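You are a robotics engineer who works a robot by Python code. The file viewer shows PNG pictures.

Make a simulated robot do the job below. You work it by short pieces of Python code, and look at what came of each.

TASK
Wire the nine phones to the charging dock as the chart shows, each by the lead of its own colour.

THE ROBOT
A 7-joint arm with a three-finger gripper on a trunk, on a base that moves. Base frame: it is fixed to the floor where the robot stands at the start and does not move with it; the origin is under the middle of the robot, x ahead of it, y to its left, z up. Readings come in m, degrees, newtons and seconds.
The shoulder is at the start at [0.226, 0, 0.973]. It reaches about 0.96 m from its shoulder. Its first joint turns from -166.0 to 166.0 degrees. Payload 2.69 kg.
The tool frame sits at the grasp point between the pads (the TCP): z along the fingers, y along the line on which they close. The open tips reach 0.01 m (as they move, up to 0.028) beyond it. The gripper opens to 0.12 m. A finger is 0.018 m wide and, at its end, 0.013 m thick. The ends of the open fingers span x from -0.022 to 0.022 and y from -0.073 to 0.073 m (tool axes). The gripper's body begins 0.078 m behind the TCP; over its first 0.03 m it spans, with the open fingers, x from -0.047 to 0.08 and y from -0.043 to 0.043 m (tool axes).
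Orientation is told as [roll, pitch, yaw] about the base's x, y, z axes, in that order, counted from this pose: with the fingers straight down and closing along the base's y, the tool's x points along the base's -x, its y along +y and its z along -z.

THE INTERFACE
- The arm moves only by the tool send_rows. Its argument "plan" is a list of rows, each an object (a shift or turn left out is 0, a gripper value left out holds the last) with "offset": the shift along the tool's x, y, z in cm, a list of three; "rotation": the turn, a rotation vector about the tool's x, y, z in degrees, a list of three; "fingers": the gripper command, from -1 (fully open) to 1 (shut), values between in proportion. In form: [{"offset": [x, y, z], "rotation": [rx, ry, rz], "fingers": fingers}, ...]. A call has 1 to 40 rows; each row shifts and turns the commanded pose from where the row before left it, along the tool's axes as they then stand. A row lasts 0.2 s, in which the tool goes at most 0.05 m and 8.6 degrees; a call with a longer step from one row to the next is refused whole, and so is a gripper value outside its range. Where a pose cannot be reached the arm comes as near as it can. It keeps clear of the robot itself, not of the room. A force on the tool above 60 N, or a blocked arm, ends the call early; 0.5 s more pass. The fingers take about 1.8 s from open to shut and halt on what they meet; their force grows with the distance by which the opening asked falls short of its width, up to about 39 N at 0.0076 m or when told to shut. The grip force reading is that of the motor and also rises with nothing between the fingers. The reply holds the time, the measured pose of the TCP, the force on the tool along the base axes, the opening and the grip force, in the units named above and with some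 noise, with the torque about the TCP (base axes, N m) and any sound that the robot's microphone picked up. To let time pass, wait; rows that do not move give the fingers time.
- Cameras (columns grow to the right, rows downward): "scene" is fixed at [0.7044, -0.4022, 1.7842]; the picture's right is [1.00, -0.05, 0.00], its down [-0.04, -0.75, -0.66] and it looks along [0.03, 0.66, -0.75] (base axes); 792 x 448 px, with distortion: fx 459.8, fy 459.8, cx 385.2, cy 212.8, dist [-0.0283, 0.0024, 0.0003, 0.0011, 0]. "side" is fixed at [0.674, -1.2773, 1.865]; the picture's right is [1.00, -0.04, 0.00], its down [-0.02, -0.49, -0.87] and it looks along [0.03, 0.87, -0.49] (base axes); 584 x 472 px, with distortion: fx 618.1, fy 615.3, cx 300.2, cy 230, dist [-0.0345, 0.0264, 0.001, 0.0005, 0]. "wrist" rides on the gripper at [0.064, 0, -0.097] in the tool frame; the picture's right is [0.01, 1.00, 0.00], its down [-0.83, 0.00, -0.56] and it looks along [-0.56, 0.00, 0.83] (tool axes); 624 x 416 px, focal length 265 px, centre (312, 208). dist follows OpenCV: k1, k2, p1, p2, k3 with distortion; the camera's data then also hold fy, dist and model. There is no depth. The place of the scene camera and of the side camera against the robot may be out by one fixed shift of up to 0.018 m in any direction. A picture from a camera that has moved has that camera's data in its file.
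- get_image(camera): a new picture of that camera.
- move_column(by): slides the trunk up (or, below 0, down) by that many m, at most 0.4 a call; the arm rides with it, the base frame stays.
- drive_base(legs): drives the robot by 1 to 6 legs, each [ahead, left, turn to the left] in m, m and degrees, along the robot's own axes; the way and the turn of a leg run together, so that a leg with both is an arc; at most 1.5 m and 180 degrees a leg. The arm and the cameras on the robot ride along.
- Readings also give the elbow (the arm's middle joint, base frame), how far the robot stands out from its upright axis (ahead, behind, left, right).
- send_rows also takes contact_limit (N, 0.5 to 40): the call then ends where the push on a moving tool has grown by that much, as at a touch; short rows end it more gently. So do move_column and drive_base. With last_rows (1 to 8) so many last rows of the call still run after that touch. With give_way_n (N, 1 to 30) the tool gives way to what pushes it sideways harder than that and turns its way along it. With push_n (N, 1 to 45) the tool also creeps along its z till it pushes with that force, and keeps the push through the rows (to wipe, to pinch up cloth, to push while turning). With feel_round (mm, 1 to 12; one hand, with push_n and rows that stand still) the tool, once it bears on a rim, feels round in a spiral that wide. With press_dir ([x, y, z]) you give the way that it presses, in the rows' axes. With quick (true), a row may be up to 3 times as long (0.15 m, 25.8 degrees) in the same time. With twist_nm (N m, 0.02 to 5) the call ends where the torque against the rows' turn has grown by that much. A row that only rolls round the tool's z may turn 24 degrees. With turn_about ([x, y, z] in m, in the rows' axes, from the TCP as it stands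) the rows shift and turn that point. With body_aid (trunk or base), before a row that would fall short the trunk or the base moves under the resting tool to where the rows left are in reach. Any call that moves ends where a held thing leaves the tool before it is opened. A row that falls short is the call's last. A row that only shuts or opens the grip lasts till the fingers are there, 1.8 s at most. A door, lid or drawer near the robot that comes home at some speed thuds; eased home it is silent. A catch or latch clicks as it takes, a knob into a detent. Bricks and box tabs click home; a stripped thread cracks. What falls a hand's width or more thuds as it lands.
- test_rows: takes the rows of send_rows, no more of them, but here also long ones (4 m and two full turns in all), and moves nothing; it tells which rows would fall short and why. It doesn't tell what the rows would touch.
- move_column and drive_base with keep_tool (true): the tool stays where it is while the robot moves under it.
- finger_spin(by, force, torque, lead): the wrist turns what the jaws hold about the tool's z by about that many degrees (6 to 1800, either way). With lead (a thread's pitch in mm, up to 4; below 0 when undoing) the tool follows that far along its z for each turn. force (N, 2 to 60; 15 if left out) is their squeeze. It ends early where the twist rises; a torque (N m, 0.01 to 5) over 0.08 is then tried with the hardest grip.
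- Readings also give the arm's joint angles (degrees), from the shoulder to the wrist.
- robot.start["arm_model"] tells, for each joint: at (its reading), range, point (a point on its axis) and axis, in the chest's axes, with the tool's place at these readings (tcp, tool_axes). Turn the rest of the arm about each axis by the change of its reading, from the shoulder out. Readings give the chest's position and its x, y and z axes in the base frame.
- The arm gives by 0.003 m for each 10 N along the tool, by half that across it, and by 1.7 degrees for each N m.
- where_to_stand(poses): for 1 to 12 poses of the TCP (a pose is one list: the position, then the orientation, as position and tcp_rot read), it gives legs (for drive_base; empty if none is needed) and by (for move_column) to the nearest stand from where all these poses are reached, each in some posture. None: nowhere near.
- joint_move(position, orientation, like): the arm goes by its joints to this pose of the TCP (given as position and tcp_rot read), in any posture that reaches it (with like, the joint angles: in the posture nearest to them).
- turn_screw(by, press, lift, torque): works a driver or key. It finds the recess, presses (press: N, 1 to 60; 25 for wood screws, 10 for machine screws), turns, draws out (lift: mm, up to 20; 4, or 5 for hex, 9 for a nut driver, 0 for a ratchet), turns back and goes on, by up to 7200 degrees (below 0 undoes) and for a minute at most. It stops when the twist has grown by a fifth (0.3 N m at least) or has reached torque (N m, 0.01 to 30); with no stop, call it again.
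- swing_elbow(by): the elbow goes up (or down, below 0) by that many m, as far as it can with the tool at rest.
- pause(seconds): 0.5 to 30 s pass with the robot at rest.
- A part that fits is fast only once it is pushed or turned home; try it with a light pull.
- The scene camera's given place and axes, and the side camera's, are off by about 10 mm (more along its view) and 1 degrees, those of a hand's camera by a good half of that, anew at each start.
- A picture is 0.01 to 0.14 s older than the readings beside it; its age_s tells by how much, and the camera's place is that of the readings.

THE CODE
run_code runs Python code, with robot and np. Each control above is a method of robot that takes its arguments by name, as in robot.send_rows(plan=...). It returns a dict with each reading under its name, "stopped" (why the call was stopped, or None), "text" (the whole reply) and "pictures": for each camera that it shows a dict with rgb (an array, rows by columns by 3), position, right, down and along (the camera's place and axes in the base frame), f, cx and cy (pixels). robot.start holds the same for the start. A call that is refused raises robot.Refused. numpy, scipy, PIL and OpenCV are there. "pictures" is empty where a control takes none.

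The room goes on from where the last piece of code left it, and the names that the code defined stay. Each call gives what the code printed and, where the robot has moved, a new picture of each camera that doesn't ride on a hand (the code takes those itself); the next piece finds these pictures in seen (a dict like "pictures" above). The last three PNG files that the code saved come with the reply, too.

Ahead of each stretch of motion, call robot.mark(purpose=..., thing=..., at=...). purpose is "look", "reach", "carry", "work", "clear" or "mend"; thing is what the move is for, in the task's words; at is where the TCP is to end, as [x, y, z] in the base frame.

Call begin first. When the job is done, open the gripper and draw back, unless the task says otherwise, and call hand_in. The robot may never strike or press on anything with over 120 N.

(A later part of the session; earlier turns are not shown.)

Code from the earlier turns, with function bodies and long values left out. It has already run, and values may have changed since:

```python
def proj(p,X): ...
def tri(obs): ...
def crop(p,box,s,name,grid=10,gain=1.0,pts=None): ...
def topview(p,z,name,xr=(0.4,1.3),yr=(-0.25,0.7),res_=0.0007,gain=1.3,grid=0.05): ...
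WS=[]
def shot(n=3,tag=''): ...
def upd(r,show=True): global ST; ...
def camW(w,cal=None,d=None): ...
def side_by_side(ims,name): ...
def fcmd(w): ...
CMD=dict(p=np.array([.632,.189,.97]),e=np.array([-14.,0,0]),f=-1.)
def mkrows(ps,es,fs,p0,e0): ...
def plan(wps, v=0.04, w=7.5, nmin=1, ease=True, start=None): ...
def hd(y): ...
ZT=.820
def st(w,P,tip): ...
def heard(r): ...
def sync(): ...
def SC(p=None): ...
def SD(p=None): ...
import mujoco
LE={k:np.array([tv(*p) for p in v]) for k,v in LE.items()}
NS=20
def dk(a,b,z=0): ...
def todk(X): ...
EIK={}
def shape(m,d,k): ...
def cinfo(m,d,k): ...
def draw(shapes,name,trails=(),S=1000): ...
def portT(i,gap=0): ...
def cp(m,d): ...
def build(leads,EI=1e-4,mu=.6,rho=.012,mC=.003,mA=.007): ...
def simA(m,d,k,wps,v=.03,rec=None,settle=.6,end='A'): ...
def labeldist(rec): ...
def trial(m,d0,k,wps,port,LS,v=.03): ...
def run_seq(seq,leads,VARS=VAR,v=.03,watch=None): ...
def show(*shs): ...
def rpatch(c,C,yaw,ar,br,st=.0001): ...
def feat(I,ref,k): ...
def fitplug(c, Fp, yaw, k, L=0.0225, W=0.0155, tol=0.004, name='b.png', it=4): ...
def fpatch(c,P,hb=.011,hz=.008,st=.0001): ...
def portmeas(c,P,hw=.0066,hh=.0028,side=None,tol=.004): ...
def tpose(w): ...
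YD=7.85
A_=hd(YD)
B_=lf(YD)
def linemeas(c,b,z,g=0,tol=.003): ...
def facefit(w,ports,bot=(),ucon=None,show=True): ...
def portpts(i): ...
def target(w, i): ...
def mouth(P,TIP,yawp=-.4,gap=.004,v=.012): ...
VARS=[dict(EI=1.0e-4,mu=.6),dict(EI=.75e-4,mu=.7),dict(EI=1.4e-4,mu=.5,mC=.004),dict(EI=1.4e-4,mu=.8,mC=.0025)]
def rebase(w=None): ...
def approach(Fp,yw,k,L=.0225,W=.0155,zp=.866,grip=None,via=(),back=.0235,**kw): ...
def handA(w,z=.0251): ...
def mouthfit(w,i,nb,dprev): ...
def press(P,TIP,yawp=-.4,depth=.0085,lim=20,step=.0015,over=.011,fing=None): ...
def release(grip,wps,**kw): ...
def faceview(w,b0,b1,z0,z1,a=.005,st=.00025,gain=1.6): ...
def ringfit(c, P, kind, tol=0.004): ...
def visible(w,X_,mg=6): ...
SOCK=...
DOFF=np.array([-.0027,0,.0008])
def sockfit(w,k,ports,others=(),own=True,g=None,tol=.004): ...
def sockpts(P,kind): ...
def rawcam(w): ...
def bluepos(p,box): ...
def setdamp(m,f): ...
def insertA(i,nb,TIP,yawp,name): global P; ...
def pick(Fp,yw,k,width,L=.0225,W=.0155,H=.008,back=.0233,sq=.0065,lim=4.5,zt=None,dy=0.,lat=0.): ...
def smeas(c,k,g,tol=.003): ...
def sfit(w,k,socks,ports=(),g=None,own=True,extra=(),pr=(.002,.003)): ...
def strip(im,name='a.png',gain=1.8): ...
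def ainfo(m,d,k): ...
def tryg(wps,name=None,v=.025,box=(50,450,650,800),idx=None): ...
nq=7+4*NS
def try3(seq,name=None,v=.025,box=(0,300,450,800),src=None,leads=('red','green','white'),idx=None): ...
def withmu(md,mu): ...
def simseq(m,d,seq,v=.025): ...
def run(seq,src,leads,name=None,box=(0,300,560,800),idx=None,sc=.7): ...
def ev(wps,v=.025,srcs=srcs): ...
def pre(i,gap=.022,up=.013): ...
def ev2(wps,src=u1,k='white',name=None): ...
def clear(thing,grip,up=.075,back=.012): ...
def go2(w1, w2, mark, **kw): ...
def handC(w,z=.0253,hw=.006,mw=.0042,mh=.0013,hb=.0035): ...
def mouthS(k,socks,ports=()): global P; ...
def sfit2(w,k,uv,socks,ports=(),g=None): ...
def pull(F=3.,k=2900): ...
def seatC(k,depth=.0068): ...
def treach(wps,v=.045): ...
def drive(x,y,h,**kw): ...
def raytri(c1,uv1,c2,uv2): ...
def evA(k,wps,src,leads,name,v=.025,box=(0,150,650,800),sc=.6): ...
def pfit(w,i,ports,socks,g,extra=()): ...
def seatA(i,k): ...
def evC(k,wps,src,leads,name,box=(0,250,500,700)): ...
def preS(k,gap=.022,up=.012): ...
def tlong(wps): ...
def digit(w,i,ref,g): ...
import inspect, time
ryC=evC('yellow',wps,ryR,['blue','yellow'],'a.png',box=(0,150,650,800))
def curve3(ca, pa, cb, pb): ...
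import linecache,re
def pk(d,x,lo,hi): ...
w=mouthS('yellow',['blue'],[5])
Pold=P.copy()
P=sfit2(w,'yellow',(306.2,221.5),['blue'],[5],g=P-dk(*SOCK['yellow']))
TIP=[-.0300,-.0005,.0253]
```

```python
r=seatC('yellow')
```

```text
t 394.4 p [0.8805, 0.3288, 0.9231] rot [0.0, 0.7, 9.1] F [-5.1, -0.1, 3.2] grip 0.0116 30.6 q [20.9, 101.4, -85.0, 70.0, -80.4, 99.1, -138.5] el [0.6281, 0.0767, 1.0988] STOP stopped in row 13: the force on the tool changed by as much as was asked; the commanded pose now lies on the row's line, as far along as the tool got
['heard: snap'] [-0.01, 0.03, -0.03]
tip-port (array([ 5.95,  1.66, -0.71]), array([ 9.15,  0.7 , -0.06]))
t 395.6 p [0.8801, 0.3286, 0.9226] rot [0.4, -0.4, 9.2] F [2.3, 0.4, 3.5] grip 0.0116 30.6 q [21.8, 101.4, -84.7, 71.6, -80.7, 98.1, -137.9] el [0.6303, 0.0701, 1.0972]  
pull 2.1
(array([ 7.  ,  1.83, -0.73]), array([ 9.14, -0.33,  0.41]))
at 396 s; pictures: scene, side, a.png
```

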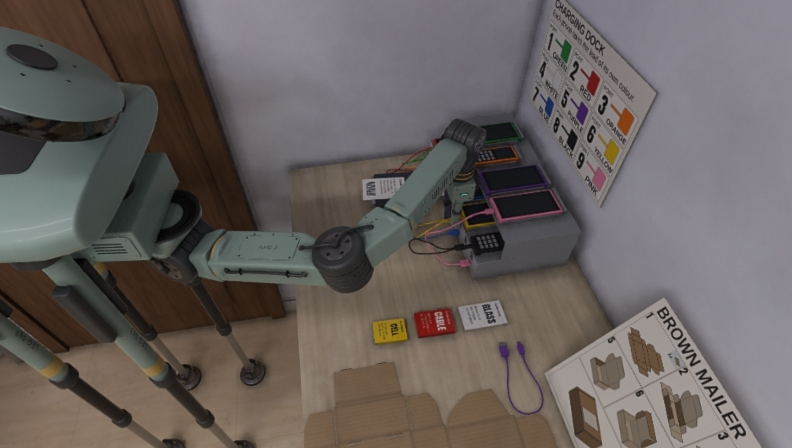

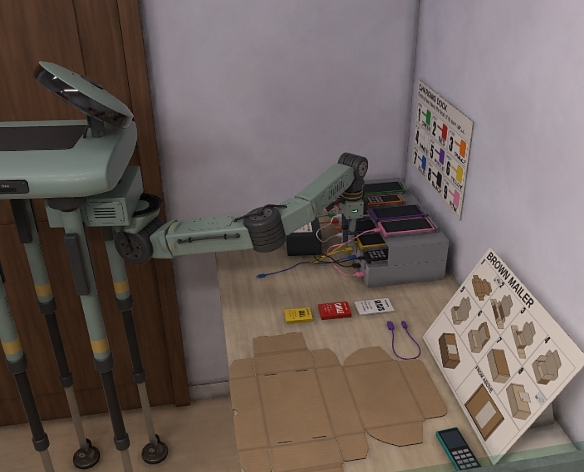

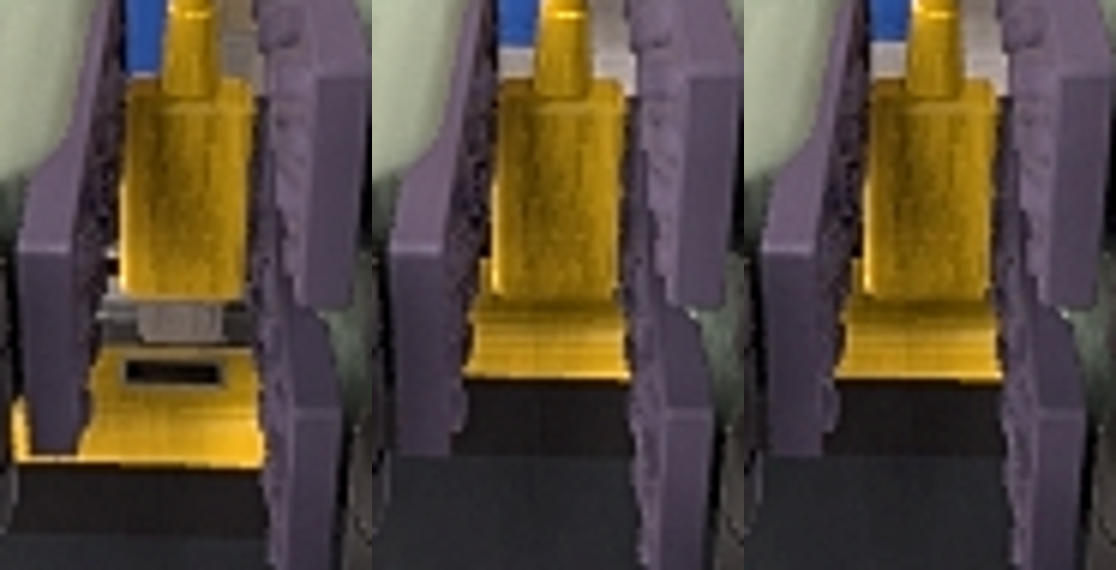

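```python
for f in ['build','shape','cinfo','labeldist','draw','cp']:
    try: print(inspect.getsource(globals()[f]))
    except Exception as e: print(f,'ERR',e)
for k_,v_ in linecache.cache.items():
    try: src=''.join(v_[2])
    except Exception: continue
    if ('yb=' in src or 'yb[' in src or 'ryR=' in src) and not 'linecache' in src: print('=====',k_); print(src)
sc=SC(); topview(sc,ZT+.005,'a.png',xr=(.85,1.1),yr=(-.17,.17),res_=.0004,gain=1.5)
```

```text
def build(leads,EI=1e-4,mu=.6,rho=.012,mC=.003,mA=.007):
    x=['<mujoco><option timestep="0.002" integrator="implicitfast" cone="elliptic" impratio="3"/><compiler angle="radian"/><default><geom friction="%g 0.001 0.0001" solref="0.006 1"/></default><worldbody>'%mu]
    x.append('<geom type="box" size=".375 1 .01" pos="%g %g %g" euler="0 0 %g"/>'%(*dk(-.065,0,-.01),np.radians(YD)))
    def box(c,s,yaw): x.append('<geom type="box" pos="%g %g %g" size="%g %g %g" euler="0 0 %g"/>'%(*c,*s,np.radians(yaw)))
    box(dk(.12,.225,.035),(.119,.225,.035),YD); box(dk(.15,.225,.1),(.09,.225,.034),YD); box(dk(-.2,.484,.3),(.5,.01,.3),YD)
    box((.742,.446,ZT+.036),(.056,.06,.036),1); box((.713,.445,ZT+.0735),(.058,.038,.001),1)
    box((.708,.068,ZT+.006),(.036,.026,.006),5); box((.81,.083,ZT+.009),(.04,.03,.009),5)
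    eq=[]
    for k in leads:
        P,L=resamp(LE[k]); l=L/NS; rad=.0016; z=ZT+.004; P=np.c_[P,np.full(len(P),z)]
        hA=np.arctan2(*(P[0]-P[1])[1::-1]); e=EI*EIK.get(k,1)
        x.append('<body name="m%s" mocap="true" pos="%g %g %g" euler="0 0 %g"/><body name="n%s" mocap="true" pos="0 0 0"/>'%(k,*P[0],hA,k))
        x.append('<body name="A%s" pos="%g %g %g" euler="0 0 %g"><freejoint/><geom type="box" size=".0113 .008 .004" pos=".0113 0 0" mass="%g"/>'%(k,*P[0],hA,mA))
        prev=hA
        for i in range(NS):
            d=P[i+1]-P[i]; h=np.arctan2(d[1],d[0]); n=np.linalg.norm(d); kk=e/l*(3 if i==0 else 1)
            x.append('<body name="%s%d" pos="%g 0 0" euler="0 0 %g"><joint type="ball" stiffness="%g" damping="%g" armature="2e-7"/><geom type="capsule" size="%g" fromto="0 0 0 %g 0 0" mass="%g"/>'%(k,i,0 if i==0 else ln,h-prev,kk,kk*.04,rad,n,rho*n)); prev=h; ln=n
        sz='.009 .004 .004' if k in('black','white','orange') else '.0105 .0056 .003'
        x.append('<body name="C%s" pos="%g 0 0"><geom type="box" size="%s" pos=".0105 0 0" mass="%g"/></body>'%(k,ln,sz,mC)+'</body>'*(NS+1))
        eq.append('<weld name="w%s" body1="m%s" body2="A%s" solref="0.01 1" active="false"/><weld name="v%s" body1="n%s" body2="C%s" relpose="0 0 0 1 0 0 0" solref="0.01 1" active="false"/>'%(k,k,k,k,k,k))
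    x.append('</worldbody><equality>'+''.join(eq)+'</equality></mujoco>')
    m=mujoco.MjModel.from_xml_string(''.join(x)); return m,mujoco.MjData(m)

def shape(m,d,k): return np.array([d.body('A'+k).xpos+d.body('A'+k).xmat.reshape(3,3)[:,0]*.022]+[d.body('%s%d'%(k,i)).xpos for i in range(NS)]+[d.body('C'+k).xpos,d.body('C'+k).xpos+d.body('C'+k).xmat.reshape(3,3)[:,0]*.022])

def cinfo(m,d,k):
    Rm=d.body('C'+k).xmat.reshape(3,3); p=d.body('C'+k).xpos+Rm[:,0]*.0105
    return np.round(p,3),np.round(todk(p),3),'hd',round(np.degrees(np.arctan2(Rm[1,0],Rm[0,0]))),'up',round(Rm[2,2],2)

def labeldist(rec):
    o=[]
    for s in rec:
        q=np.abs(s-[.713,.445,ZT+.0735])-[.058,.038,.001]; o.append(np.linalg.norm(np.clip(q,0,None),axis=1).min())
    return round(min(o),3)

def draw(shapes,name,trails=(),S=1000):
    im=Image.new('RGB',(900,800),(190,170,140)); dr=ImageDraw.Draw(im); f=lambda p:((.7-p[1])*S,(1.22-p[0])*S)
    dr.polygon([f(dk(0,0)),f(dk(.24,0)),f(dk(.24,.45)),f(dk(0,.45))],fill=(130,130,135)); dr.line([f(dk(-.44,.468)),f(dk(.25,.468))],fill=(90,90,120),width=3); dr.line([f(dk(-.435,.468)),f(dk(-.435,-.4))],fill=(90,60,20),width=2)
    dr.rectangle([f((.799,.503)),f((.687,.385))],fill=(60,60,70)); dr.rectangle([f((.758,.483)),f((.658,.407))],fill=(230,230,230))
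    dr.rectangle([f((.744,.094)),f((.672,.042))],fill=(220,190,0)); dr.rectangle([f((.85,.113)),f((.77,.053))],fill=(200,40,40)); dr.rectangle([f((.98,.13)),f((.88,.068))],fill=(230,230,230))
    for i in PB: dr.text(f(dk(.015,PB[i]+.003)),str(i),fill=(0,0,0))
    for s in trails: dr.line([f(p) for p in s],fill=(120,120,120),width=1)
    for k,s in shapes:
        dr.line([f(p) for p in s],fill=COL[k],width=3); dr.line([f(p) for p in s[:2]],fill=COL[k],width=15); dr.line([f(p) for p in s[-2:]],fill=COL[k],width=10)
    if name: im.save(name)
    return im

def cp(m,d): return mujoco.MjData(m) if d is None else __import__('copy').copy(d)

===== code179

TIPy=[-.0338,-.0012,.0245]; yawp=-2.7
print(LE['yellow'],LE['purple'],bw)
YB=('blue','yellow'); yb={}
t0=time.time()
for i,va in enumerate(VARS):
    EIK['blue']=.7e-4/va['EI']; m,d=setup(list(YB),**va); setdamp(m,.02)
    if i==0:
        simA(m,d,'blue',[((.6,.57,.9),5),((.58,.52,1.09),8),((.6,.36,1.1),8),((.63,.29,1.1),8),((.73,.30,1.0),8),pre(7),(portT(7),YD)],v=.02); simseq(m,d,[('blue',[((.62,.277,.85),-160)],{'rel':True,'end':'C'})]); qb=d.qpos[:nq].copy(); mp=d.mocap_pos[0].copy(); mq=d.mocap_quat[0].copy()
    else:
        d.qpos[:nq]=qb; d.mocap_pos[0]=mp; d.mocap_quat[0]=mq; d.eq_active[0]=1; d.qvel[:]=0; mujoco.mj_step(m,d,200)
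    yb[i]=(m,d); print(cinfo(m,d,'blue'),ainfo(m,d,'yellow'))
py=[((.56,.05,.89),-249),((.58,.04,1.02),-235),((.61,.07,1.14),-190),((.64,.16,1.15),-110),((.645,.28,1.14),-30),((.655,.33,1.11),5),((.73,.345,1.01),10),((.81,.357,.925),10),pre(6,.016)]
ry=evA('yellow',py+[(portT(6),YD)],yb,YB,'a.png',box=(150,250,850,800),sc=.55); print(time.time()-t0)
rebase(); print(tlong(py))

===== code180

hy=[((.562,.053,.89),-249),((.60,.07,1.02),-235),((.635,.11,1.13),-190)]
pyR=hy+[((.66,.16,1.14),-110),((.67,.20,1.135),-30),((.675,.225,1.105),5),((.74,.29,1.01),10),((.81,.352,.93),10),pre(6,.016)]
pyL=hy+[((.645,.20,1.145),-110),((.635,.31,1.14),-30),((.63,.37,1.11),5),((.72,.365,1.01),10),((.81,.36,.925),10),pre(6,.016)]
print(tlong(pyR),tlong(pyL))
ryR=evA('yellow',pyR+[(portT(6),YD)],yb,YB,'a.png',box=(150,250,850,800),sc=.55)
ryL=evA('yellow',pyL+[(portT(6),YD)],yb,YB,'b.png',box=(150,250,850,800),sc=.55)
at 396 s; pictures: a.png
```

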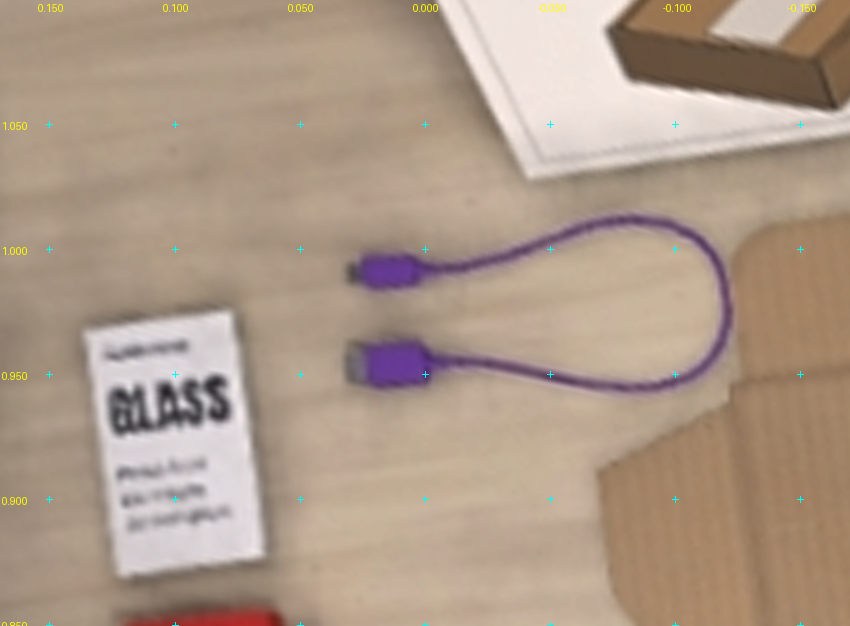

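```python
def go3(wps,mark,grip=None,v=.04,w=8.3,dry=False,**kw):
    ps,es=plan(wps,v,w); ps=list(ps); es=list(es); n=len(ps); fs=[None]*n
    for (g_,at) in (grip if isinstance(grip,list) else [(grip,0)]):
        for i in range(min(int(at*n),n-1),n): fs[i]=g_
    rows=mkrows(ps,es,fs,CMD['p'],CMD['e']); t=robot.test_rows(plan=rows[:40])['text']; print(n,'rows',t[:300])
    if dry or n>40 or not t.startswith('every row is in reach'): return None
    if mark: robot.mark(**mark)
    r=upd(robot.send_rows(plan=rows,**kw))
    if heard(r): print(heard(r))
    if r['stopped']: sync()
    else: CMD['p']=np.array(ps[-1]); CMD['e']=np.array(es[-1])
    return r
p0=CMD['p'].copy()
Fp=np.array([.9545,.0225,ZT+.008]); yw=-268.
gp=Fp-hd(yw)*.0235; gp[2]=.905
wp_=[(p0+[0,0,.02]-A_*.001,None),(p0+[0,0,.07]-A_*.006,4),(np.array([.875,.27,1.03]),-60),(np.array([.90,.12,1.02]),-165),(np.array([.945,.015,.955]),-245),(gp,yw)]
go3(wp_,None,grip=[(fcmd(.021),0),(fcmd(.026),.3)],dry=True)
```

```text
37 rows every row is in reach
at 396 s; pictures: scene, side
```

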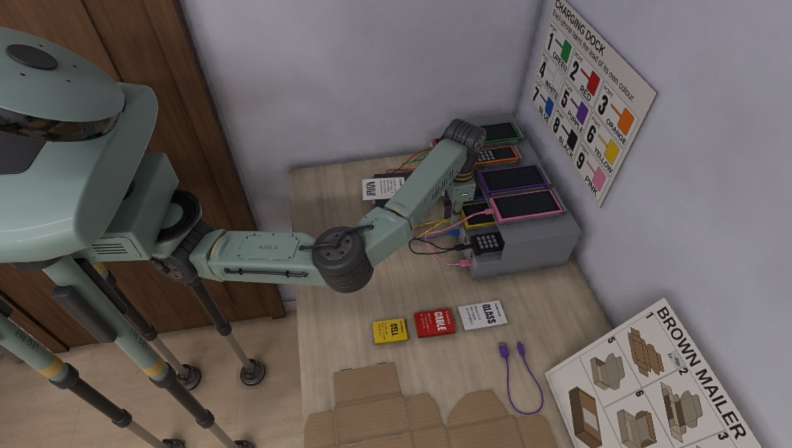

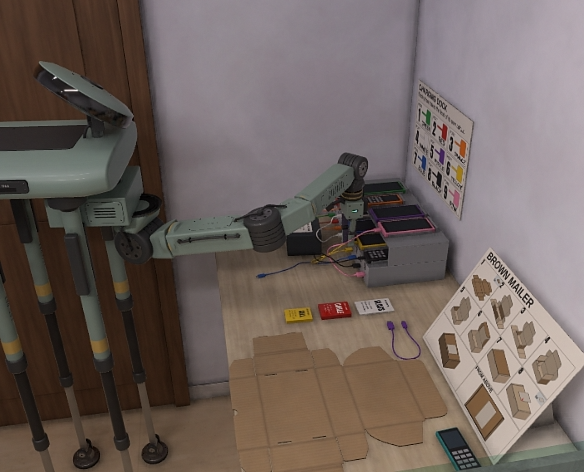

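```python
robot.mark(purpose='clear',thing='yellow small plug in the yellow phone',at=[float(x) for x in p0+[0,0,.07]])
r=upd(robot.send_rows(plan=[{'fingers':fcmd(.021)}]))
r=go3(wp_,dict(purpose='reach',thing='purple big plug',at=[float(gp[0]),float(gp[1]),.849]),grip=[(fcmd(.021),0),(fcmd(.026),.3)])
w=shot(4,'h')
Fp,yw=fitplug(camW(w),Fp,yw,'purple',tol=.008); print(Fp,yw)
crop(w,(0,0,624,416),2,'a.png',grid=50,gain=1.2)
```

```text
t 396.6 p [0.8802, 0.3283, 0.9226] rot [0.3, -0.3, 9.1] F [0.7, 0.1, 0.0] grip 0.0208 0.1 q [21.9, 101.4, -84.7, 71.6, -80.7, 98.1, -137.9] el [0.6302, 0.0744, 1.0957]  
37 rows every row is in reach
t 404.6 p [0.954, -0.0028, 0.9061] rot [-0.1, -0.2, 91.6] F [0.4, -0.3, 0.3] grip 0.026 0.0 q [35.2, 106.8, -107.2, 42.0, -66.0, 91.3, 93.1] el [0.5937, -0.0036, 1.1173]  
front [0.9576 0.0217 0.828 ] yaw -266.8 W 0.0156 L 0.0249 scatter 0.00005
[0.9576 0.0217 0.828 ] -266.8305392992572
at 405 s; pictures: scene, side, b.png, a.png
```

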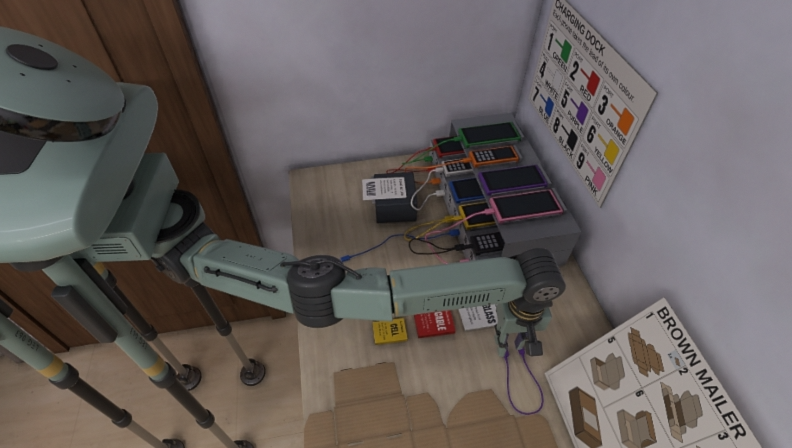

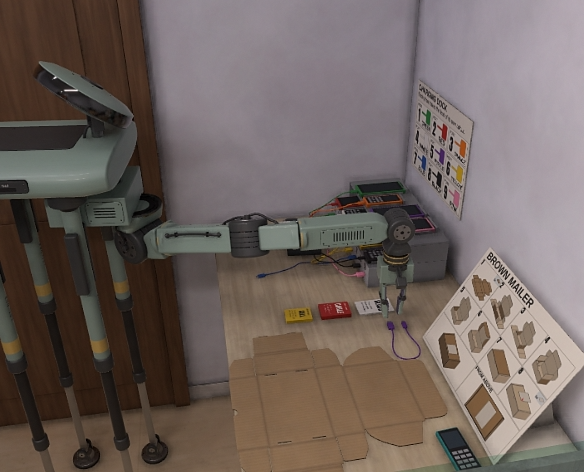

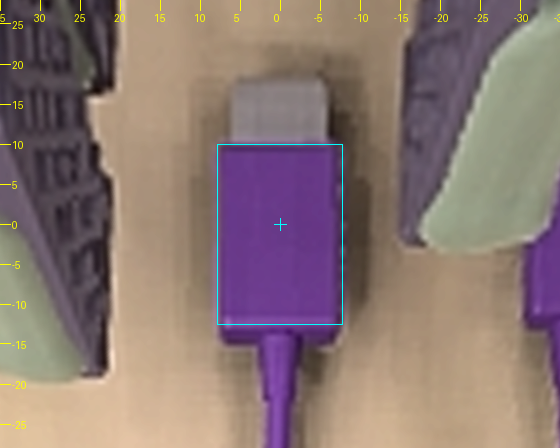

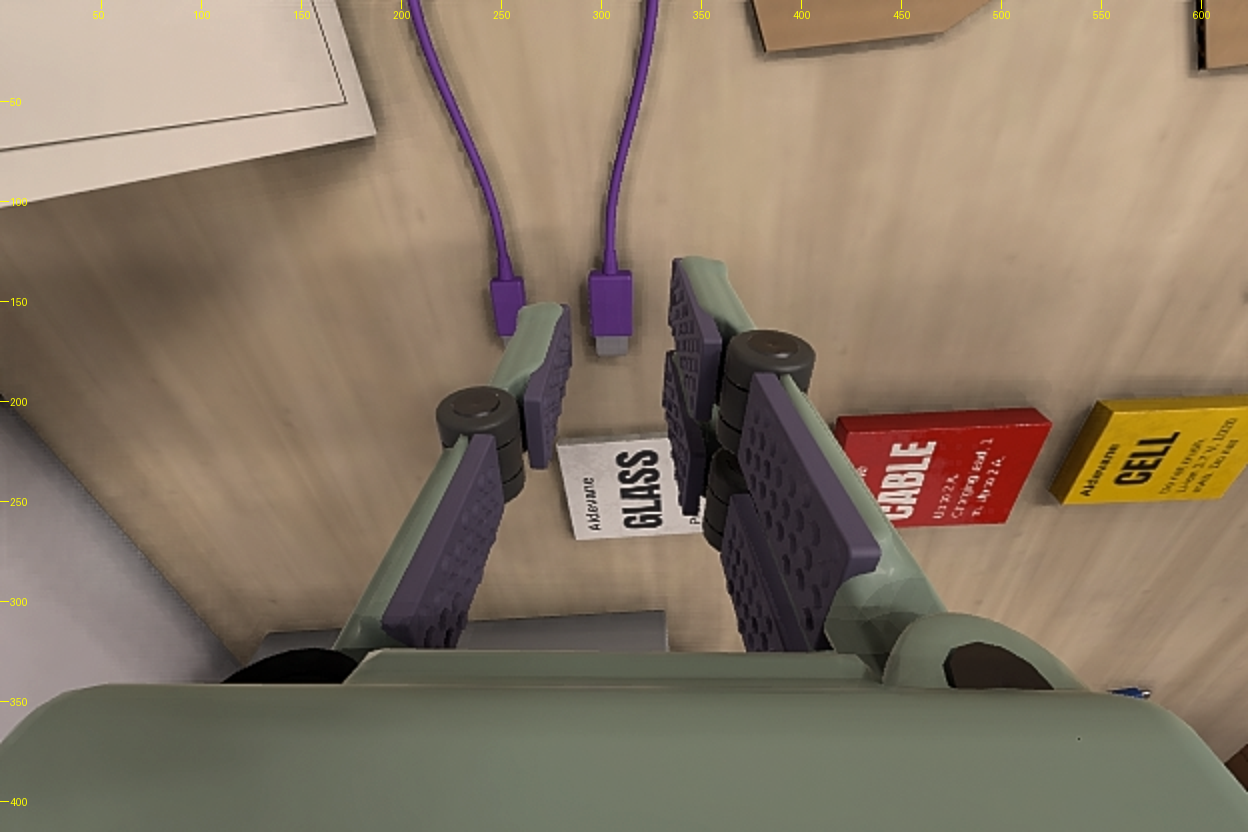

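```python
sc=SC(); sd=SD()
crop(sc,(335,160,505,275),7,'a.png',gain=1.6)
print(LE['purple'],VARS,EIK,NS,nq)
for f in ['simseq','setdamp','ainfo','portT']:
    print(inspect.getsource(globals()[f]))
topview(sc,ZT+.004,'b.png',xr=(.55,.92),yr=(.15,.5),res_=.0004,gain=1.5)
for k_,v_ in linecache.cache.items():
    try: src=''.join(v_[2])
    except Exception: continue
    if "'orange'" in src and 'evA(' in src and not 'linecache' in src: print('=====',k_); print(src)
```

```text
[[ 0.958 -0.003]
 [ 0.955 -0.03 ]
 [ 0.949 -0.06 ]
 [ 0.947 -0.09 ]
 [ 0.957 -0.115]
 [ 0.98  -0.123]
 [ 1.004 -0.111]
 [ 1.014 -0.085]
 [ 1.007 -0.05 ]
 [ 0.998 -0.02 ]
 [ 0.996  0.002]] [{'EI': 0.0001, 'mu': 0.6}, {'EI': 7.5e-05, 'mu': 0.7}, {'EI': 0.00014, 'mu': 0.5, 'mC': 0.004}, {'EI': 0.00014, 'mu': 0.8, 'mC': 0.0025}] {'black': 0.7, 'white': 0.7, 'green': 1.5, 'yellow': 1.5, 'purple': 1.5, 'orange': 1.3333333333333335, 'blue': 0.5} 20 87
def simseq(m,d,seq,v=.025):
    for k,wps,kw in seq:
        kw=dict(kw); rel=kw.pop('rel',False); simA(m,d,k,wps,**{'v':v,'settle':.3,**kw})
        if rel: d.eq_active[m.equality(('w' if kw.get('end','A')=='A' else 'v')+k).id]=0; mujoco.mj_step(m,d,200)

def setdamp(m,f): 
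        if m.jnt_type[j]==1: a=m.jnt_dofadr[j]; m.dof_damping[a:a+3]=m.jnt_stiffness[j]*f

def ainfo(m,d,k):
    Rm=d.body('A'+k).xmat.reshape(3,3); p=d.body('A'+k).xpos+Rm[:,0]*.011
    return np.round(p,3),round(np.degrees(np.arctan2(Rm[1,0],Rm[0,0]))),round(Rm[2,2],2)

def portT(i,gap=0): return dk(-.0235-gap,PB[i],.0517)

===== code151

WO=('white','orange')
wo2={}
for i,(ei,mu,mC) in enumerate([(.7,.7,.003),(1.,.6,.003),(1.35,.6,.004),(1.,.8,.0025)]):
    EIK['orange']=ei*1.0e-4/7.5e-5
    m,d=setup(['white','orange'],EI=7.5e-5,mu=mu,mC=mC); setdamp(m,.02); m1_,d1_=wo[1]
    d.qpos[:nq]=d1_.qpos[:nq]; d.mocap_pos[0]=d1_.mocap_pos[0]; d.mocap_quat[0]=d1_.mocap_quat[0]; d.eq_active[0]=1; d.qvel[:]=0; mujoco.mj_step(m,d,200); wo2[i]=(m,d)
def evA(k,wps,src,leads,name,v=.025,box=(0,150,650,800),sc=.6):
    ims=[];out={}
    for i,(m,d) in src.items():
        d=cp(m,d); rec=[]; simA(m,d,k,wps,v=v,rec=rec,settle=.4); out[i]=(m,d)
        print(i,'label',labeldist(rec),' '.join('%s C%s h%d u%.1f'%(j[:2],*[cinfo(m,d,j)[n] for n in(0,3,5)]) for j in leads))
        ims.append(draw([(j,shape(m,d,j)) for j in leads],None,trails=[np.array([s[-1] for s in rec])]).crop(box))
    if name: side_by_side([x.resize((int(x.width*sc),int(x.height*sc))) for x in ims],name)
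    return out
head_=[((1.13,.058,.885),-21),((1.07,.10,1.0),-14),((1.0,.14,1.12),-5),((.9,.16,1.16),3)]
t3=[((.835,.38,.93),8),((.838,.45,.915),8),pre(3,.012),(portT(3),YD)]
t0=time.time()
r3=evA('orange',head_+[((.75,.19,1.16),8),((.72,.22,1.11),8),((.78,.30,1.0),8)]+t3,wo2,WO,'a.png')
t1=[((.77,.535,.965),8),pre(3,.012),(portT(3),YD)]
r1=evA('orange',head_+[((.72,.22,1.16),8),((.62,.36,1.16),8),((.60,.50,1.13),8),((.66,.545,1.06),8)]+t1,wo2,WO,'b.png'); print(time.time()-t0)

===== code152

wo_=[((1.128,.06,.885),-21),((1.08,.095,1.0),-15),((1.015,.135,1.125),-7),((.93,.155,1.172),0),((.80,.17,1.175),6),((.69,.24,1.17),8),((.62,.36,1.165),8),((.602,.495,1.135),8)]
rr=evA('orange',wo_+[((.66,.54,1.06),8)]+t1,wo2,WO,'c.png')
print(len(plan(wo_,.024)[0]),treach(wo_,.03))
at 405 s; pictures: a.png, b.png
```

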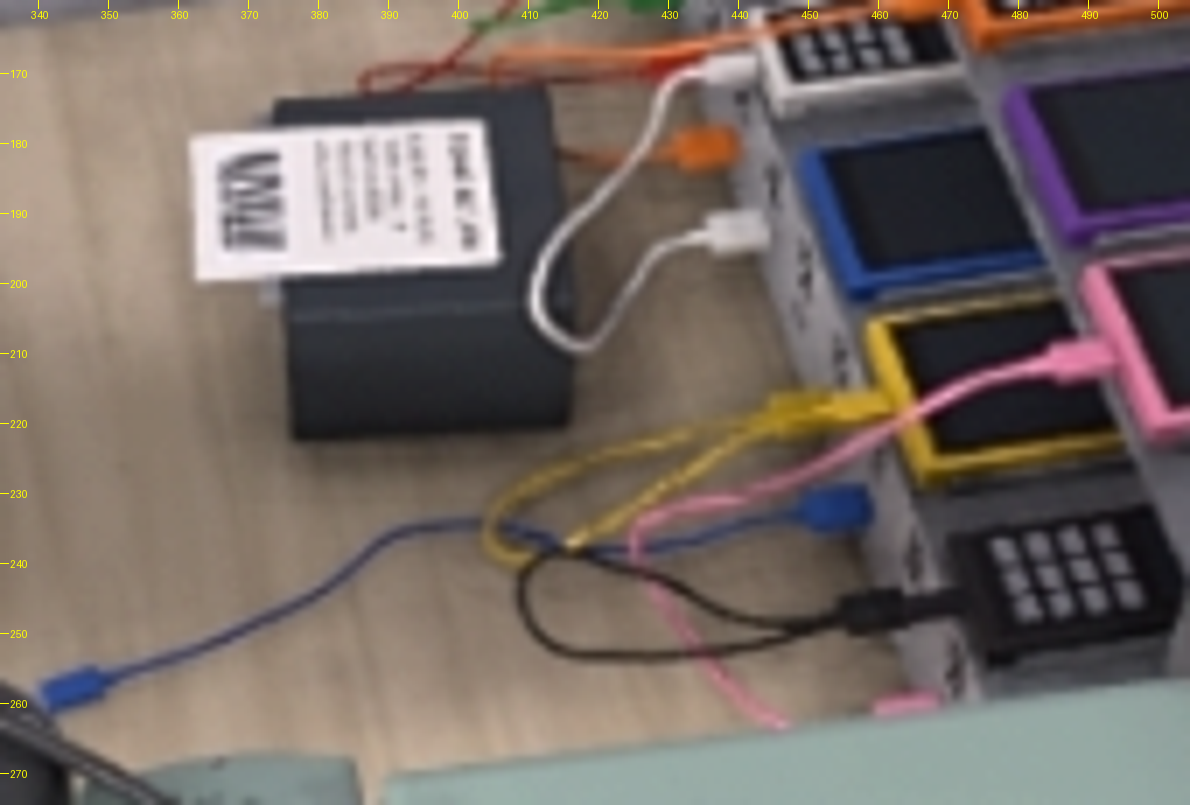

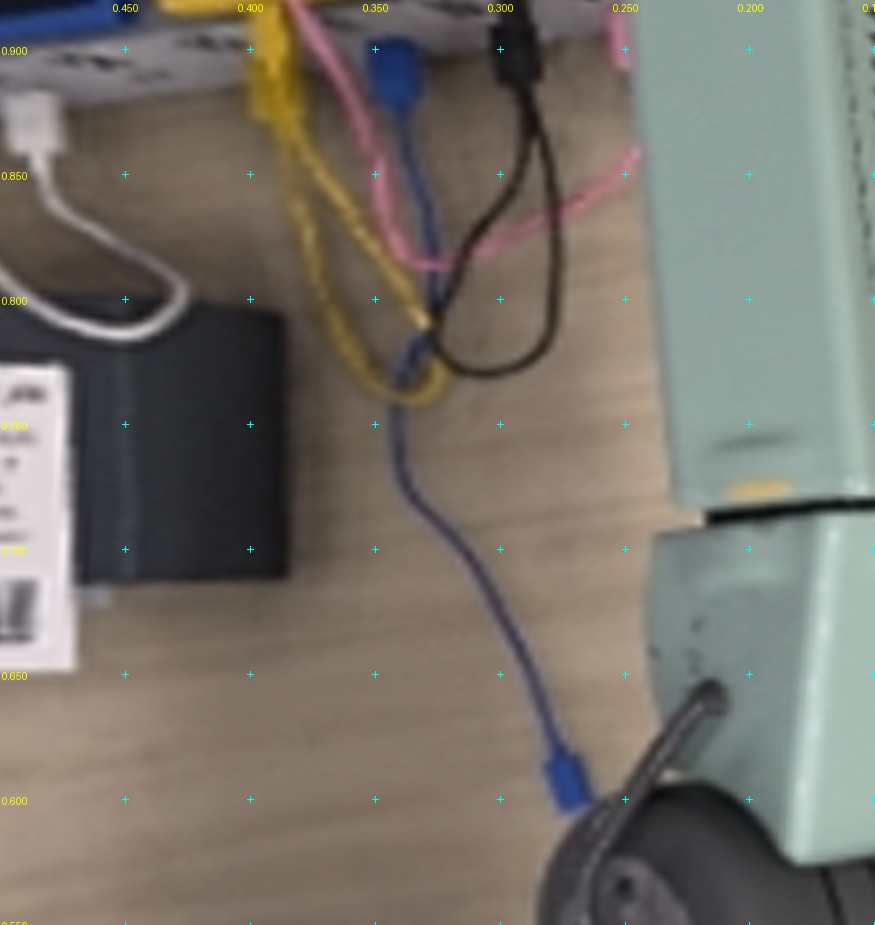

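```python
WH=curve3(sc,[(435,193),(428,195.5),(423,203),(418,209.3),(413,206.5),(411,201),(413,194),(420,187),(427,178),(430,171),(435,169.5)],sd,[(337,234),(331,236),(326,240),(322,241.5),(318,239),(316,234),(319,229),(325,225.5),(331,221),(333,217),(337,215)]) if False else None
crop(sd,(300,205,380,270),12,'a.png',gain=1.6)
cw=camW(WS[[i for i,x in enumerate(WS) if x['tag']=='preS'][-1]])
WH=curve3(cw,[(489,155),(490,138),(465,112),(440,88),(434,70),(445,48),(468,36),(500,52),(525,82),(540,120),(560,155),(592,180),(590,203)],sc,[(435,193),(428,195.5),(423,203),(418,209.3),(413,206.5),(411,201),(413,194),(420,187),(427,178),(430,171),(435,169.5)])
```

```text
(489, 155) [-0.035  0.266] 0.033 err 0.0
(490, 138) [-0.049  0.259] 0.037 err 0.0001
(465, 112) [-0.073  0.222] 0.062 err 0.0002
(440, 88) [-0.087  0.2  ] 0.071 err 0.0001
(434, 70) [-0.094  0.199] 0.06 err 0.0001
(445, 48) [-0.111  0.142] 0.198 err 0.0
(468, 36) [-0.109  0.21 ] 0.063 err 0.0001
(500, 52) [-0.109  0.161] 0.172 err 0.0001
(525, 82) [-0.047  0.457] -0.219 err 0.0001
(540, 120) [-0.096  0.183] 0.16 err 0.0002
(560, 155) [-0.09   0.187] 0.165 err 0.0
(592, 180) [-0.062  0.247] 0.124 err 0.0001
(590, 203) [-0.078  0.2  ] 0.166 err 0.0
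at 405 s; pictures: a.png
```

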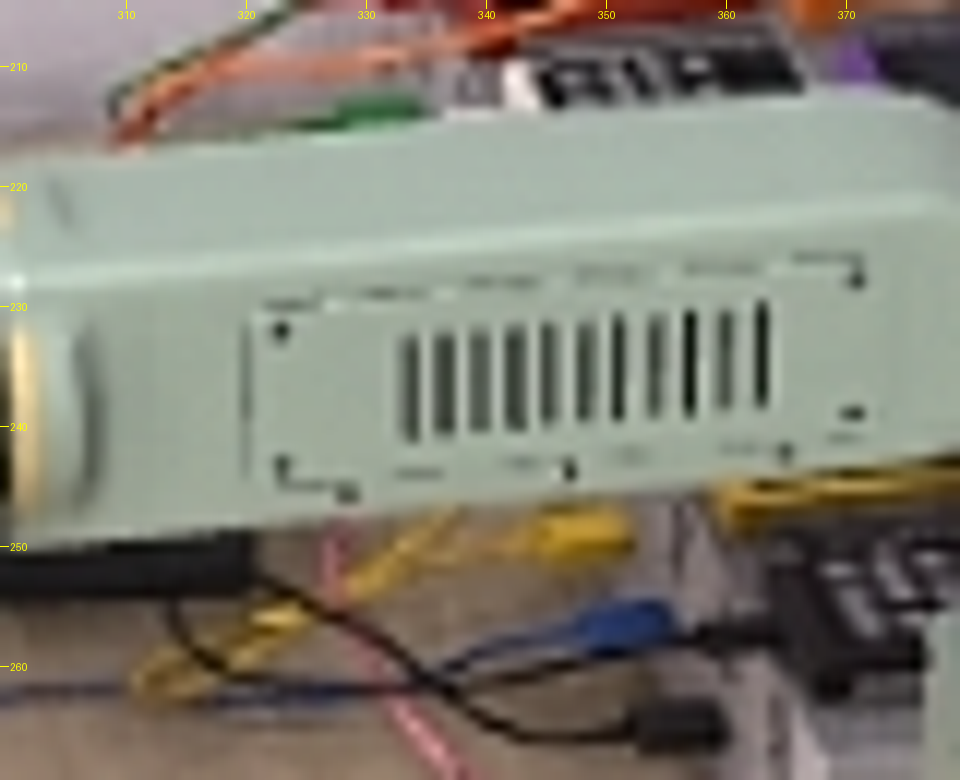

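```python
c6=camW(WS[131])
for a,b_,c_ in [((434,70),(377,96),(418,209.3)),((468,36),(408,61),(411,201)),((465,112),(420,136),(423.5,202)),((525,82),(485,112),(418,189)),((560,155),(530,202),(427.5,177))]:
    X,e=tri([(cw,*a),(c6,*b_),(sc,*c_)]); print(np.round(todk(X),3),round(X[2]-ZT,3),e)
```

```text
[-0.094  0.202] 0.051 [array([ 0.3, -2.7]), array([ 0.9, -0.1]), array([ 0.6, -0. ])]
[-0.112  0.2  ] 0.087 [array([ 6.3, -6.1]), array([ 1.7, -6. ]), array([1.5, 0.4])]
[-0.073  0.229] 0.046 [array([-0.4, -7.5]), array([1.5, 7.2]), array([ 0.4, -0. ])]
[-0.101  0.203] 0.125 [array([ 7. , -9.6]), array([-10.7,  33.8]), array([-1. ,  0.7])]
[-0.043  0.305] 0.049 [array([ 3.2, -1.4]), array([14. ,  4.9]), array([0.9, 2.7])]
at 405 s; pictures: none, as the robot has not moved
```

```python
src=inspect.getsource(build).replace("    eq=[]\n","    eq=[]\n    x+=EXTRA\n").replace('def build(','def build2(')
exec(src)
WHp=[dk(*q) for q in [(-.023,.271,.027),(-.05,.26,.033),(-.073,.229,.044),(-.094,.203,.051),(-.108,.2,.066),(-.112,.21,.078),(-.10,.25,.08),(-.07,.29,.075),(-.03,.3125,.075)]]
EXTRA=['<geom type="capsule" size=".0016" fromto="%g %g %g %g %g %g"/>'%(*a,*b) for a,b in zip(WHp[:-1],WHp[1:])]
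EXTRA.append('<geom type="box" pos=".927 .099 %g" size=".05 .03 .002" euler="0 0 .08"/>'%(ZT+.002))
BYP=['blue','yellow','purple']; byp={}
for i,va in enumerate(VARS):
    EIK['blue']=.7e-4/va['EI']; m,d=build2(BYP,**va); setdamp(m,.02); m0,d0=ryC[i]
    d.qpos[:2*nq]=d0.qpos[:2*nq]; d.mocap_pos[:4]=d0.mocap_pos[:4]; d.mocap_quat[:4]=d0.mocap_quat[:4]; d.eq_active[:4]=d0.eq_active[:4]
    mujoco.mj_step(m,d,400); byp[i]=(m,d); print(d.eq_active,cinfo(m,d,'blue'),ainfo(m,d,'purple'))
hp=[((.956,.0,.885),-267),((.93,.02,1.0),-255),((.88,.06,1.12),-215),((.82,.11,1.165),-160)]
pL=hp+[((.72,.20,1.168),-90),((.64,.31,1.155),-25),((.615,.365,1.115),5),((.71,.365,1.01),10),((.80,.362,.935),10),pre(5,.014)]
pR=hp+[((.73,.16,1.16),-90),((.68,.20,1.14),-25),((.675,.225,1.105),5),((.74,.29,1.01),10),((.81,.352,.93),10),pre(5,.014)]
t0=time.time()
rL=evA('purple',pL+[(portT(5),YD)],byp,BYP,'a.png',box=(150,150,850,750),sc=.6)
rR=evA('purple',pR+[(portT(5),YD)],byp,BYP,'b.png',box=(150,150,850,750),sc=.6); print(time.time()-t0)
```

```text
[ True False  True  True False False] (array([0.615, 0.273, 0.823]), array([-0.292,  0.116]), 'hd', -158, 'up', np.float64(1.0)) (array([0.959, 0.008, 0.824]), 86, np.float64(1.0))
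[ True False  True  True False False] (array([0.615, 0.273, 0.823]), array([-0.292,  0.116]), 'hd', -158, 'up', np.float64(1.0)) (array([0.959, 0.008, 0.824]), 86, np.float64(1.0))
[ True False  True  True False False] (array([0.614, 0.273, 0.823]), array([-0.293,  0.116]), 'hd', -158, 'up', np.float64(1.0)) (array([0.959, 0.008, 0.824]), 86, np.float64(1.0))
[ True False  True  True False False] (array([0.616, 0.272, 0.823]), array([-0.291,  0.115]), 'hd', -157, 'up', np.float64(1.0)) (array([0.959, 0.008, 0.824]), 86, np.float64(1.0))
0 label 0.029 bl C[0.618 0.272 0.823] h-156 u1.0 ye C[0.895 0.33  0.897] h9 u1.0 pu C[0.671 0.355 0.825] h174 u-0.9
1 label 0.032 bl C[0.618 0.272 0.823] h-156 u1.0 ye C[0.895 0.33  0.897] h9 u1.0 pu C[0.651 0.355 0.823] h176 u-1.0
2 label 0.027 bl C[0.616 0.273 0.823] h-157 u1.0 ye C[0.895 0.33  0.897] h9 u1.0 pu C[0.672 0.347 0.825] h175 u-1.0
3 label 0.025 bl C[0.619 0.272 0.823] h-155 u1.0 ye C[0.895 0.33  0.897] h9 u1.0 pu C[0.669 0.325 0.825] h-175 u-1.0
0 label 0.034 bl C[0.618 0.272 0.823] h-156 u1.0 ye C[0.895 0.33  0.897] h9 u1.0 pu C[0.684 0.224 0.823] h-124 u1.0
1 label 0.036 bl C[0.618 0.272 0.823] h-156 u1.0 ye C[0.895 0.33  0.897] h9 u1.0 pu C[0.684 0.219 0.823] h-124 u1.0
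2 label 0.033 bl C[0.616 0.273 0.823] h-157 u1.0 ye C[0.895 0.33  0.897] h9 u1.0 pu C[0.7   0.221 0.823] h-117 u1.0
3 label 0.032 bl C[0.619 0.272 0.823] h-155 u1.0 ye C[0.895 0.33  0.897] h9 u1.0 pu C[0.705 0.224 0.823] h-117 u1.0
40.942843198776245
at 405 s; pictures: a.png, b.png
```

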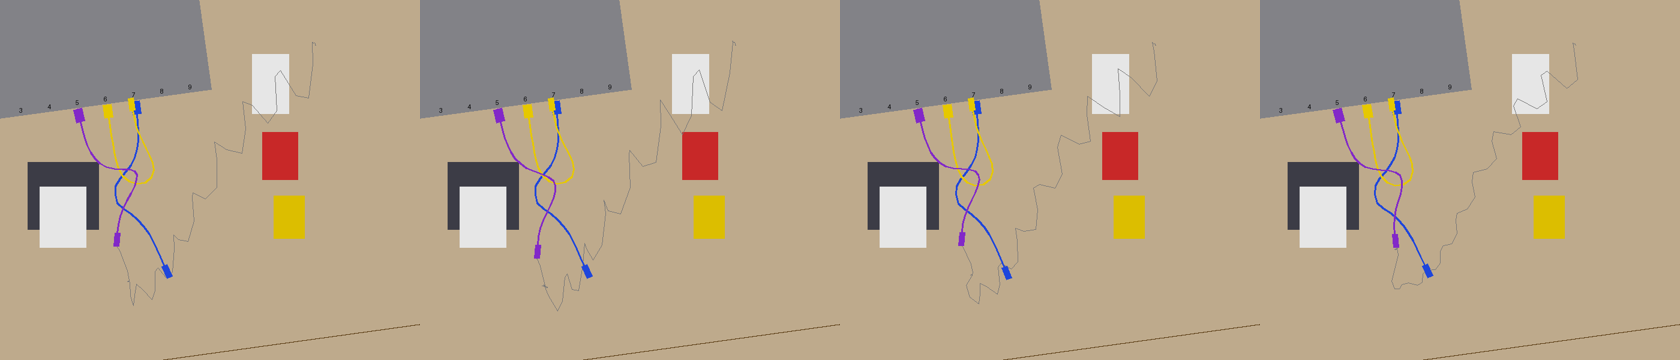

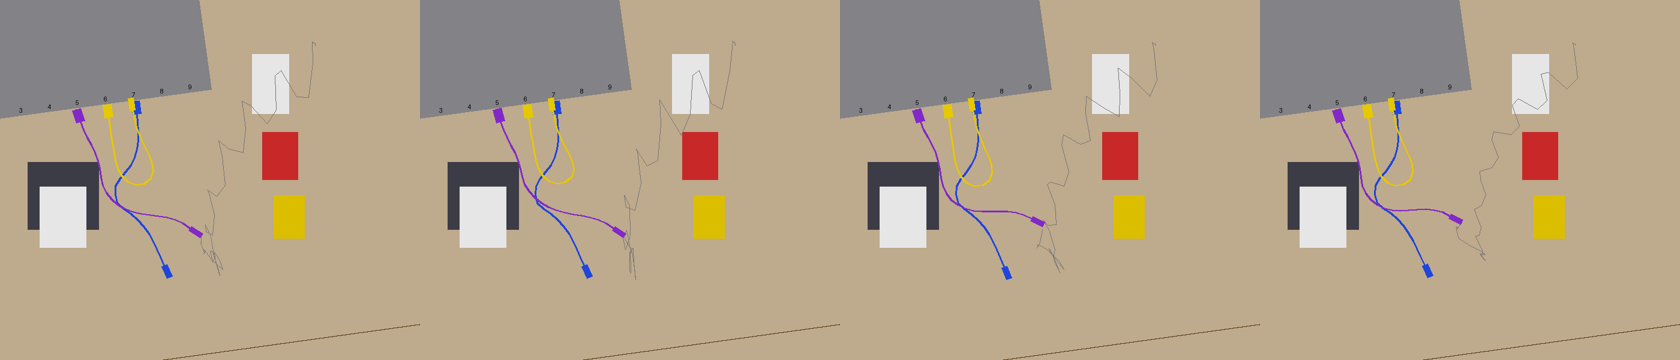

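```python
def evC2(k,wps,src,leads,name,box=(150,250,650,700),v=.03,sc=.9):
    ims=[];out={}
    for i,(m,d) in src.items():
        d=cp(m,d); rec=[]; ww=wps(m,d) if callable(wps) else wps
        simA(m,d,k,ww+[(dk(*SOCK[k])-A_*.021+[0,0,.025],YD)],v=v,rec=rec,end='C',settle=.4); out[i]=(m,d)
        S=shape(m,d,k); print(i,'label',labeldist(rec),'loop a',round(min(todk(p)[0] for p in S),3),' '.join('%s C%s h%d u%.1f'%(j[:2],*[cinfo(m,d,j)[n] for n in(0,3,5)]) for j in leads if j=='purple'))
        ims.append(draw([(j,shape(m,d,j)) for j in leads],None,trails=rec[::3]).crop(box))
    side_by_side([x.resize((int(x.width*sc),int(x.height*sc))) for x in ims],name); return out
t0=time.time()
wb1=[(np.array([.618,.276,.885]),-158),(np.array([.66,.32,.94]),-80),(np.array([.76,.375,.965]),0),preS('blue',.02,.012)]
b1=evC2('blue',wb1,rR,BYP,'a.png')
wb2=[(np.array([.618,.28,.885]),-160),(np.array([.65,.35,.95]),-190+0),(np.array([.76,.40,.97]),-330),(preS('blue',.02,.012)[0],YD-360)]
b2=evC2('blue',wb2,rR,BYP,'b.png')
b3=evC2('blue',wb1,rL,BYP,'c.png'); print(time.time()-t0)
```

```text
0 label 0.019 loop a -0.133 pu C[0.696 0.217 0.823] h-120 u1.0
1 label 0.019 loop a -0.133 pu C[0.688 0.218 0.823] h-124 u1.0
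2 label 0.019 loop a -0.132 pu C[0.745 0.206 0.823] h-99 u1.0
3 label 0.019 loop a -0.134 pu C[0.728 0.209 0.824] h-106 u1.0
0 label 0.021 loop a -0.133 pu C[0.696 0.217 0.823] h-119 u1.0
1 label 0.022 loop a -0.133 pu C[0.689 0.218 0.823] h-123 u1.0
2 label 0.02 loop a -0.132 pu C[0.746 0.206 0.823] h-99 u1.0
3 label 0.019 loop a -0.134 pu C[0.725 0.21  0.824] h-107 u1.0
0 label 0.025 loop a -0.132 pu C[0.699 0.381 0.828] h175 u-0.0
1 label 0.026 loop a -0.133 pu C[0.7   0.372 0.828] h-178 u-0.1
2 label 0.025 loop a -0.133 pu C[0.709 0.379 0.828] h171 u-0.2
3 label 0.026 loop a -0.135 pu C[0.712 0.379 0.829] h171 u-0.3
72.56774306297302
at 405 s; pictures: a.png, b.png, c.png
```

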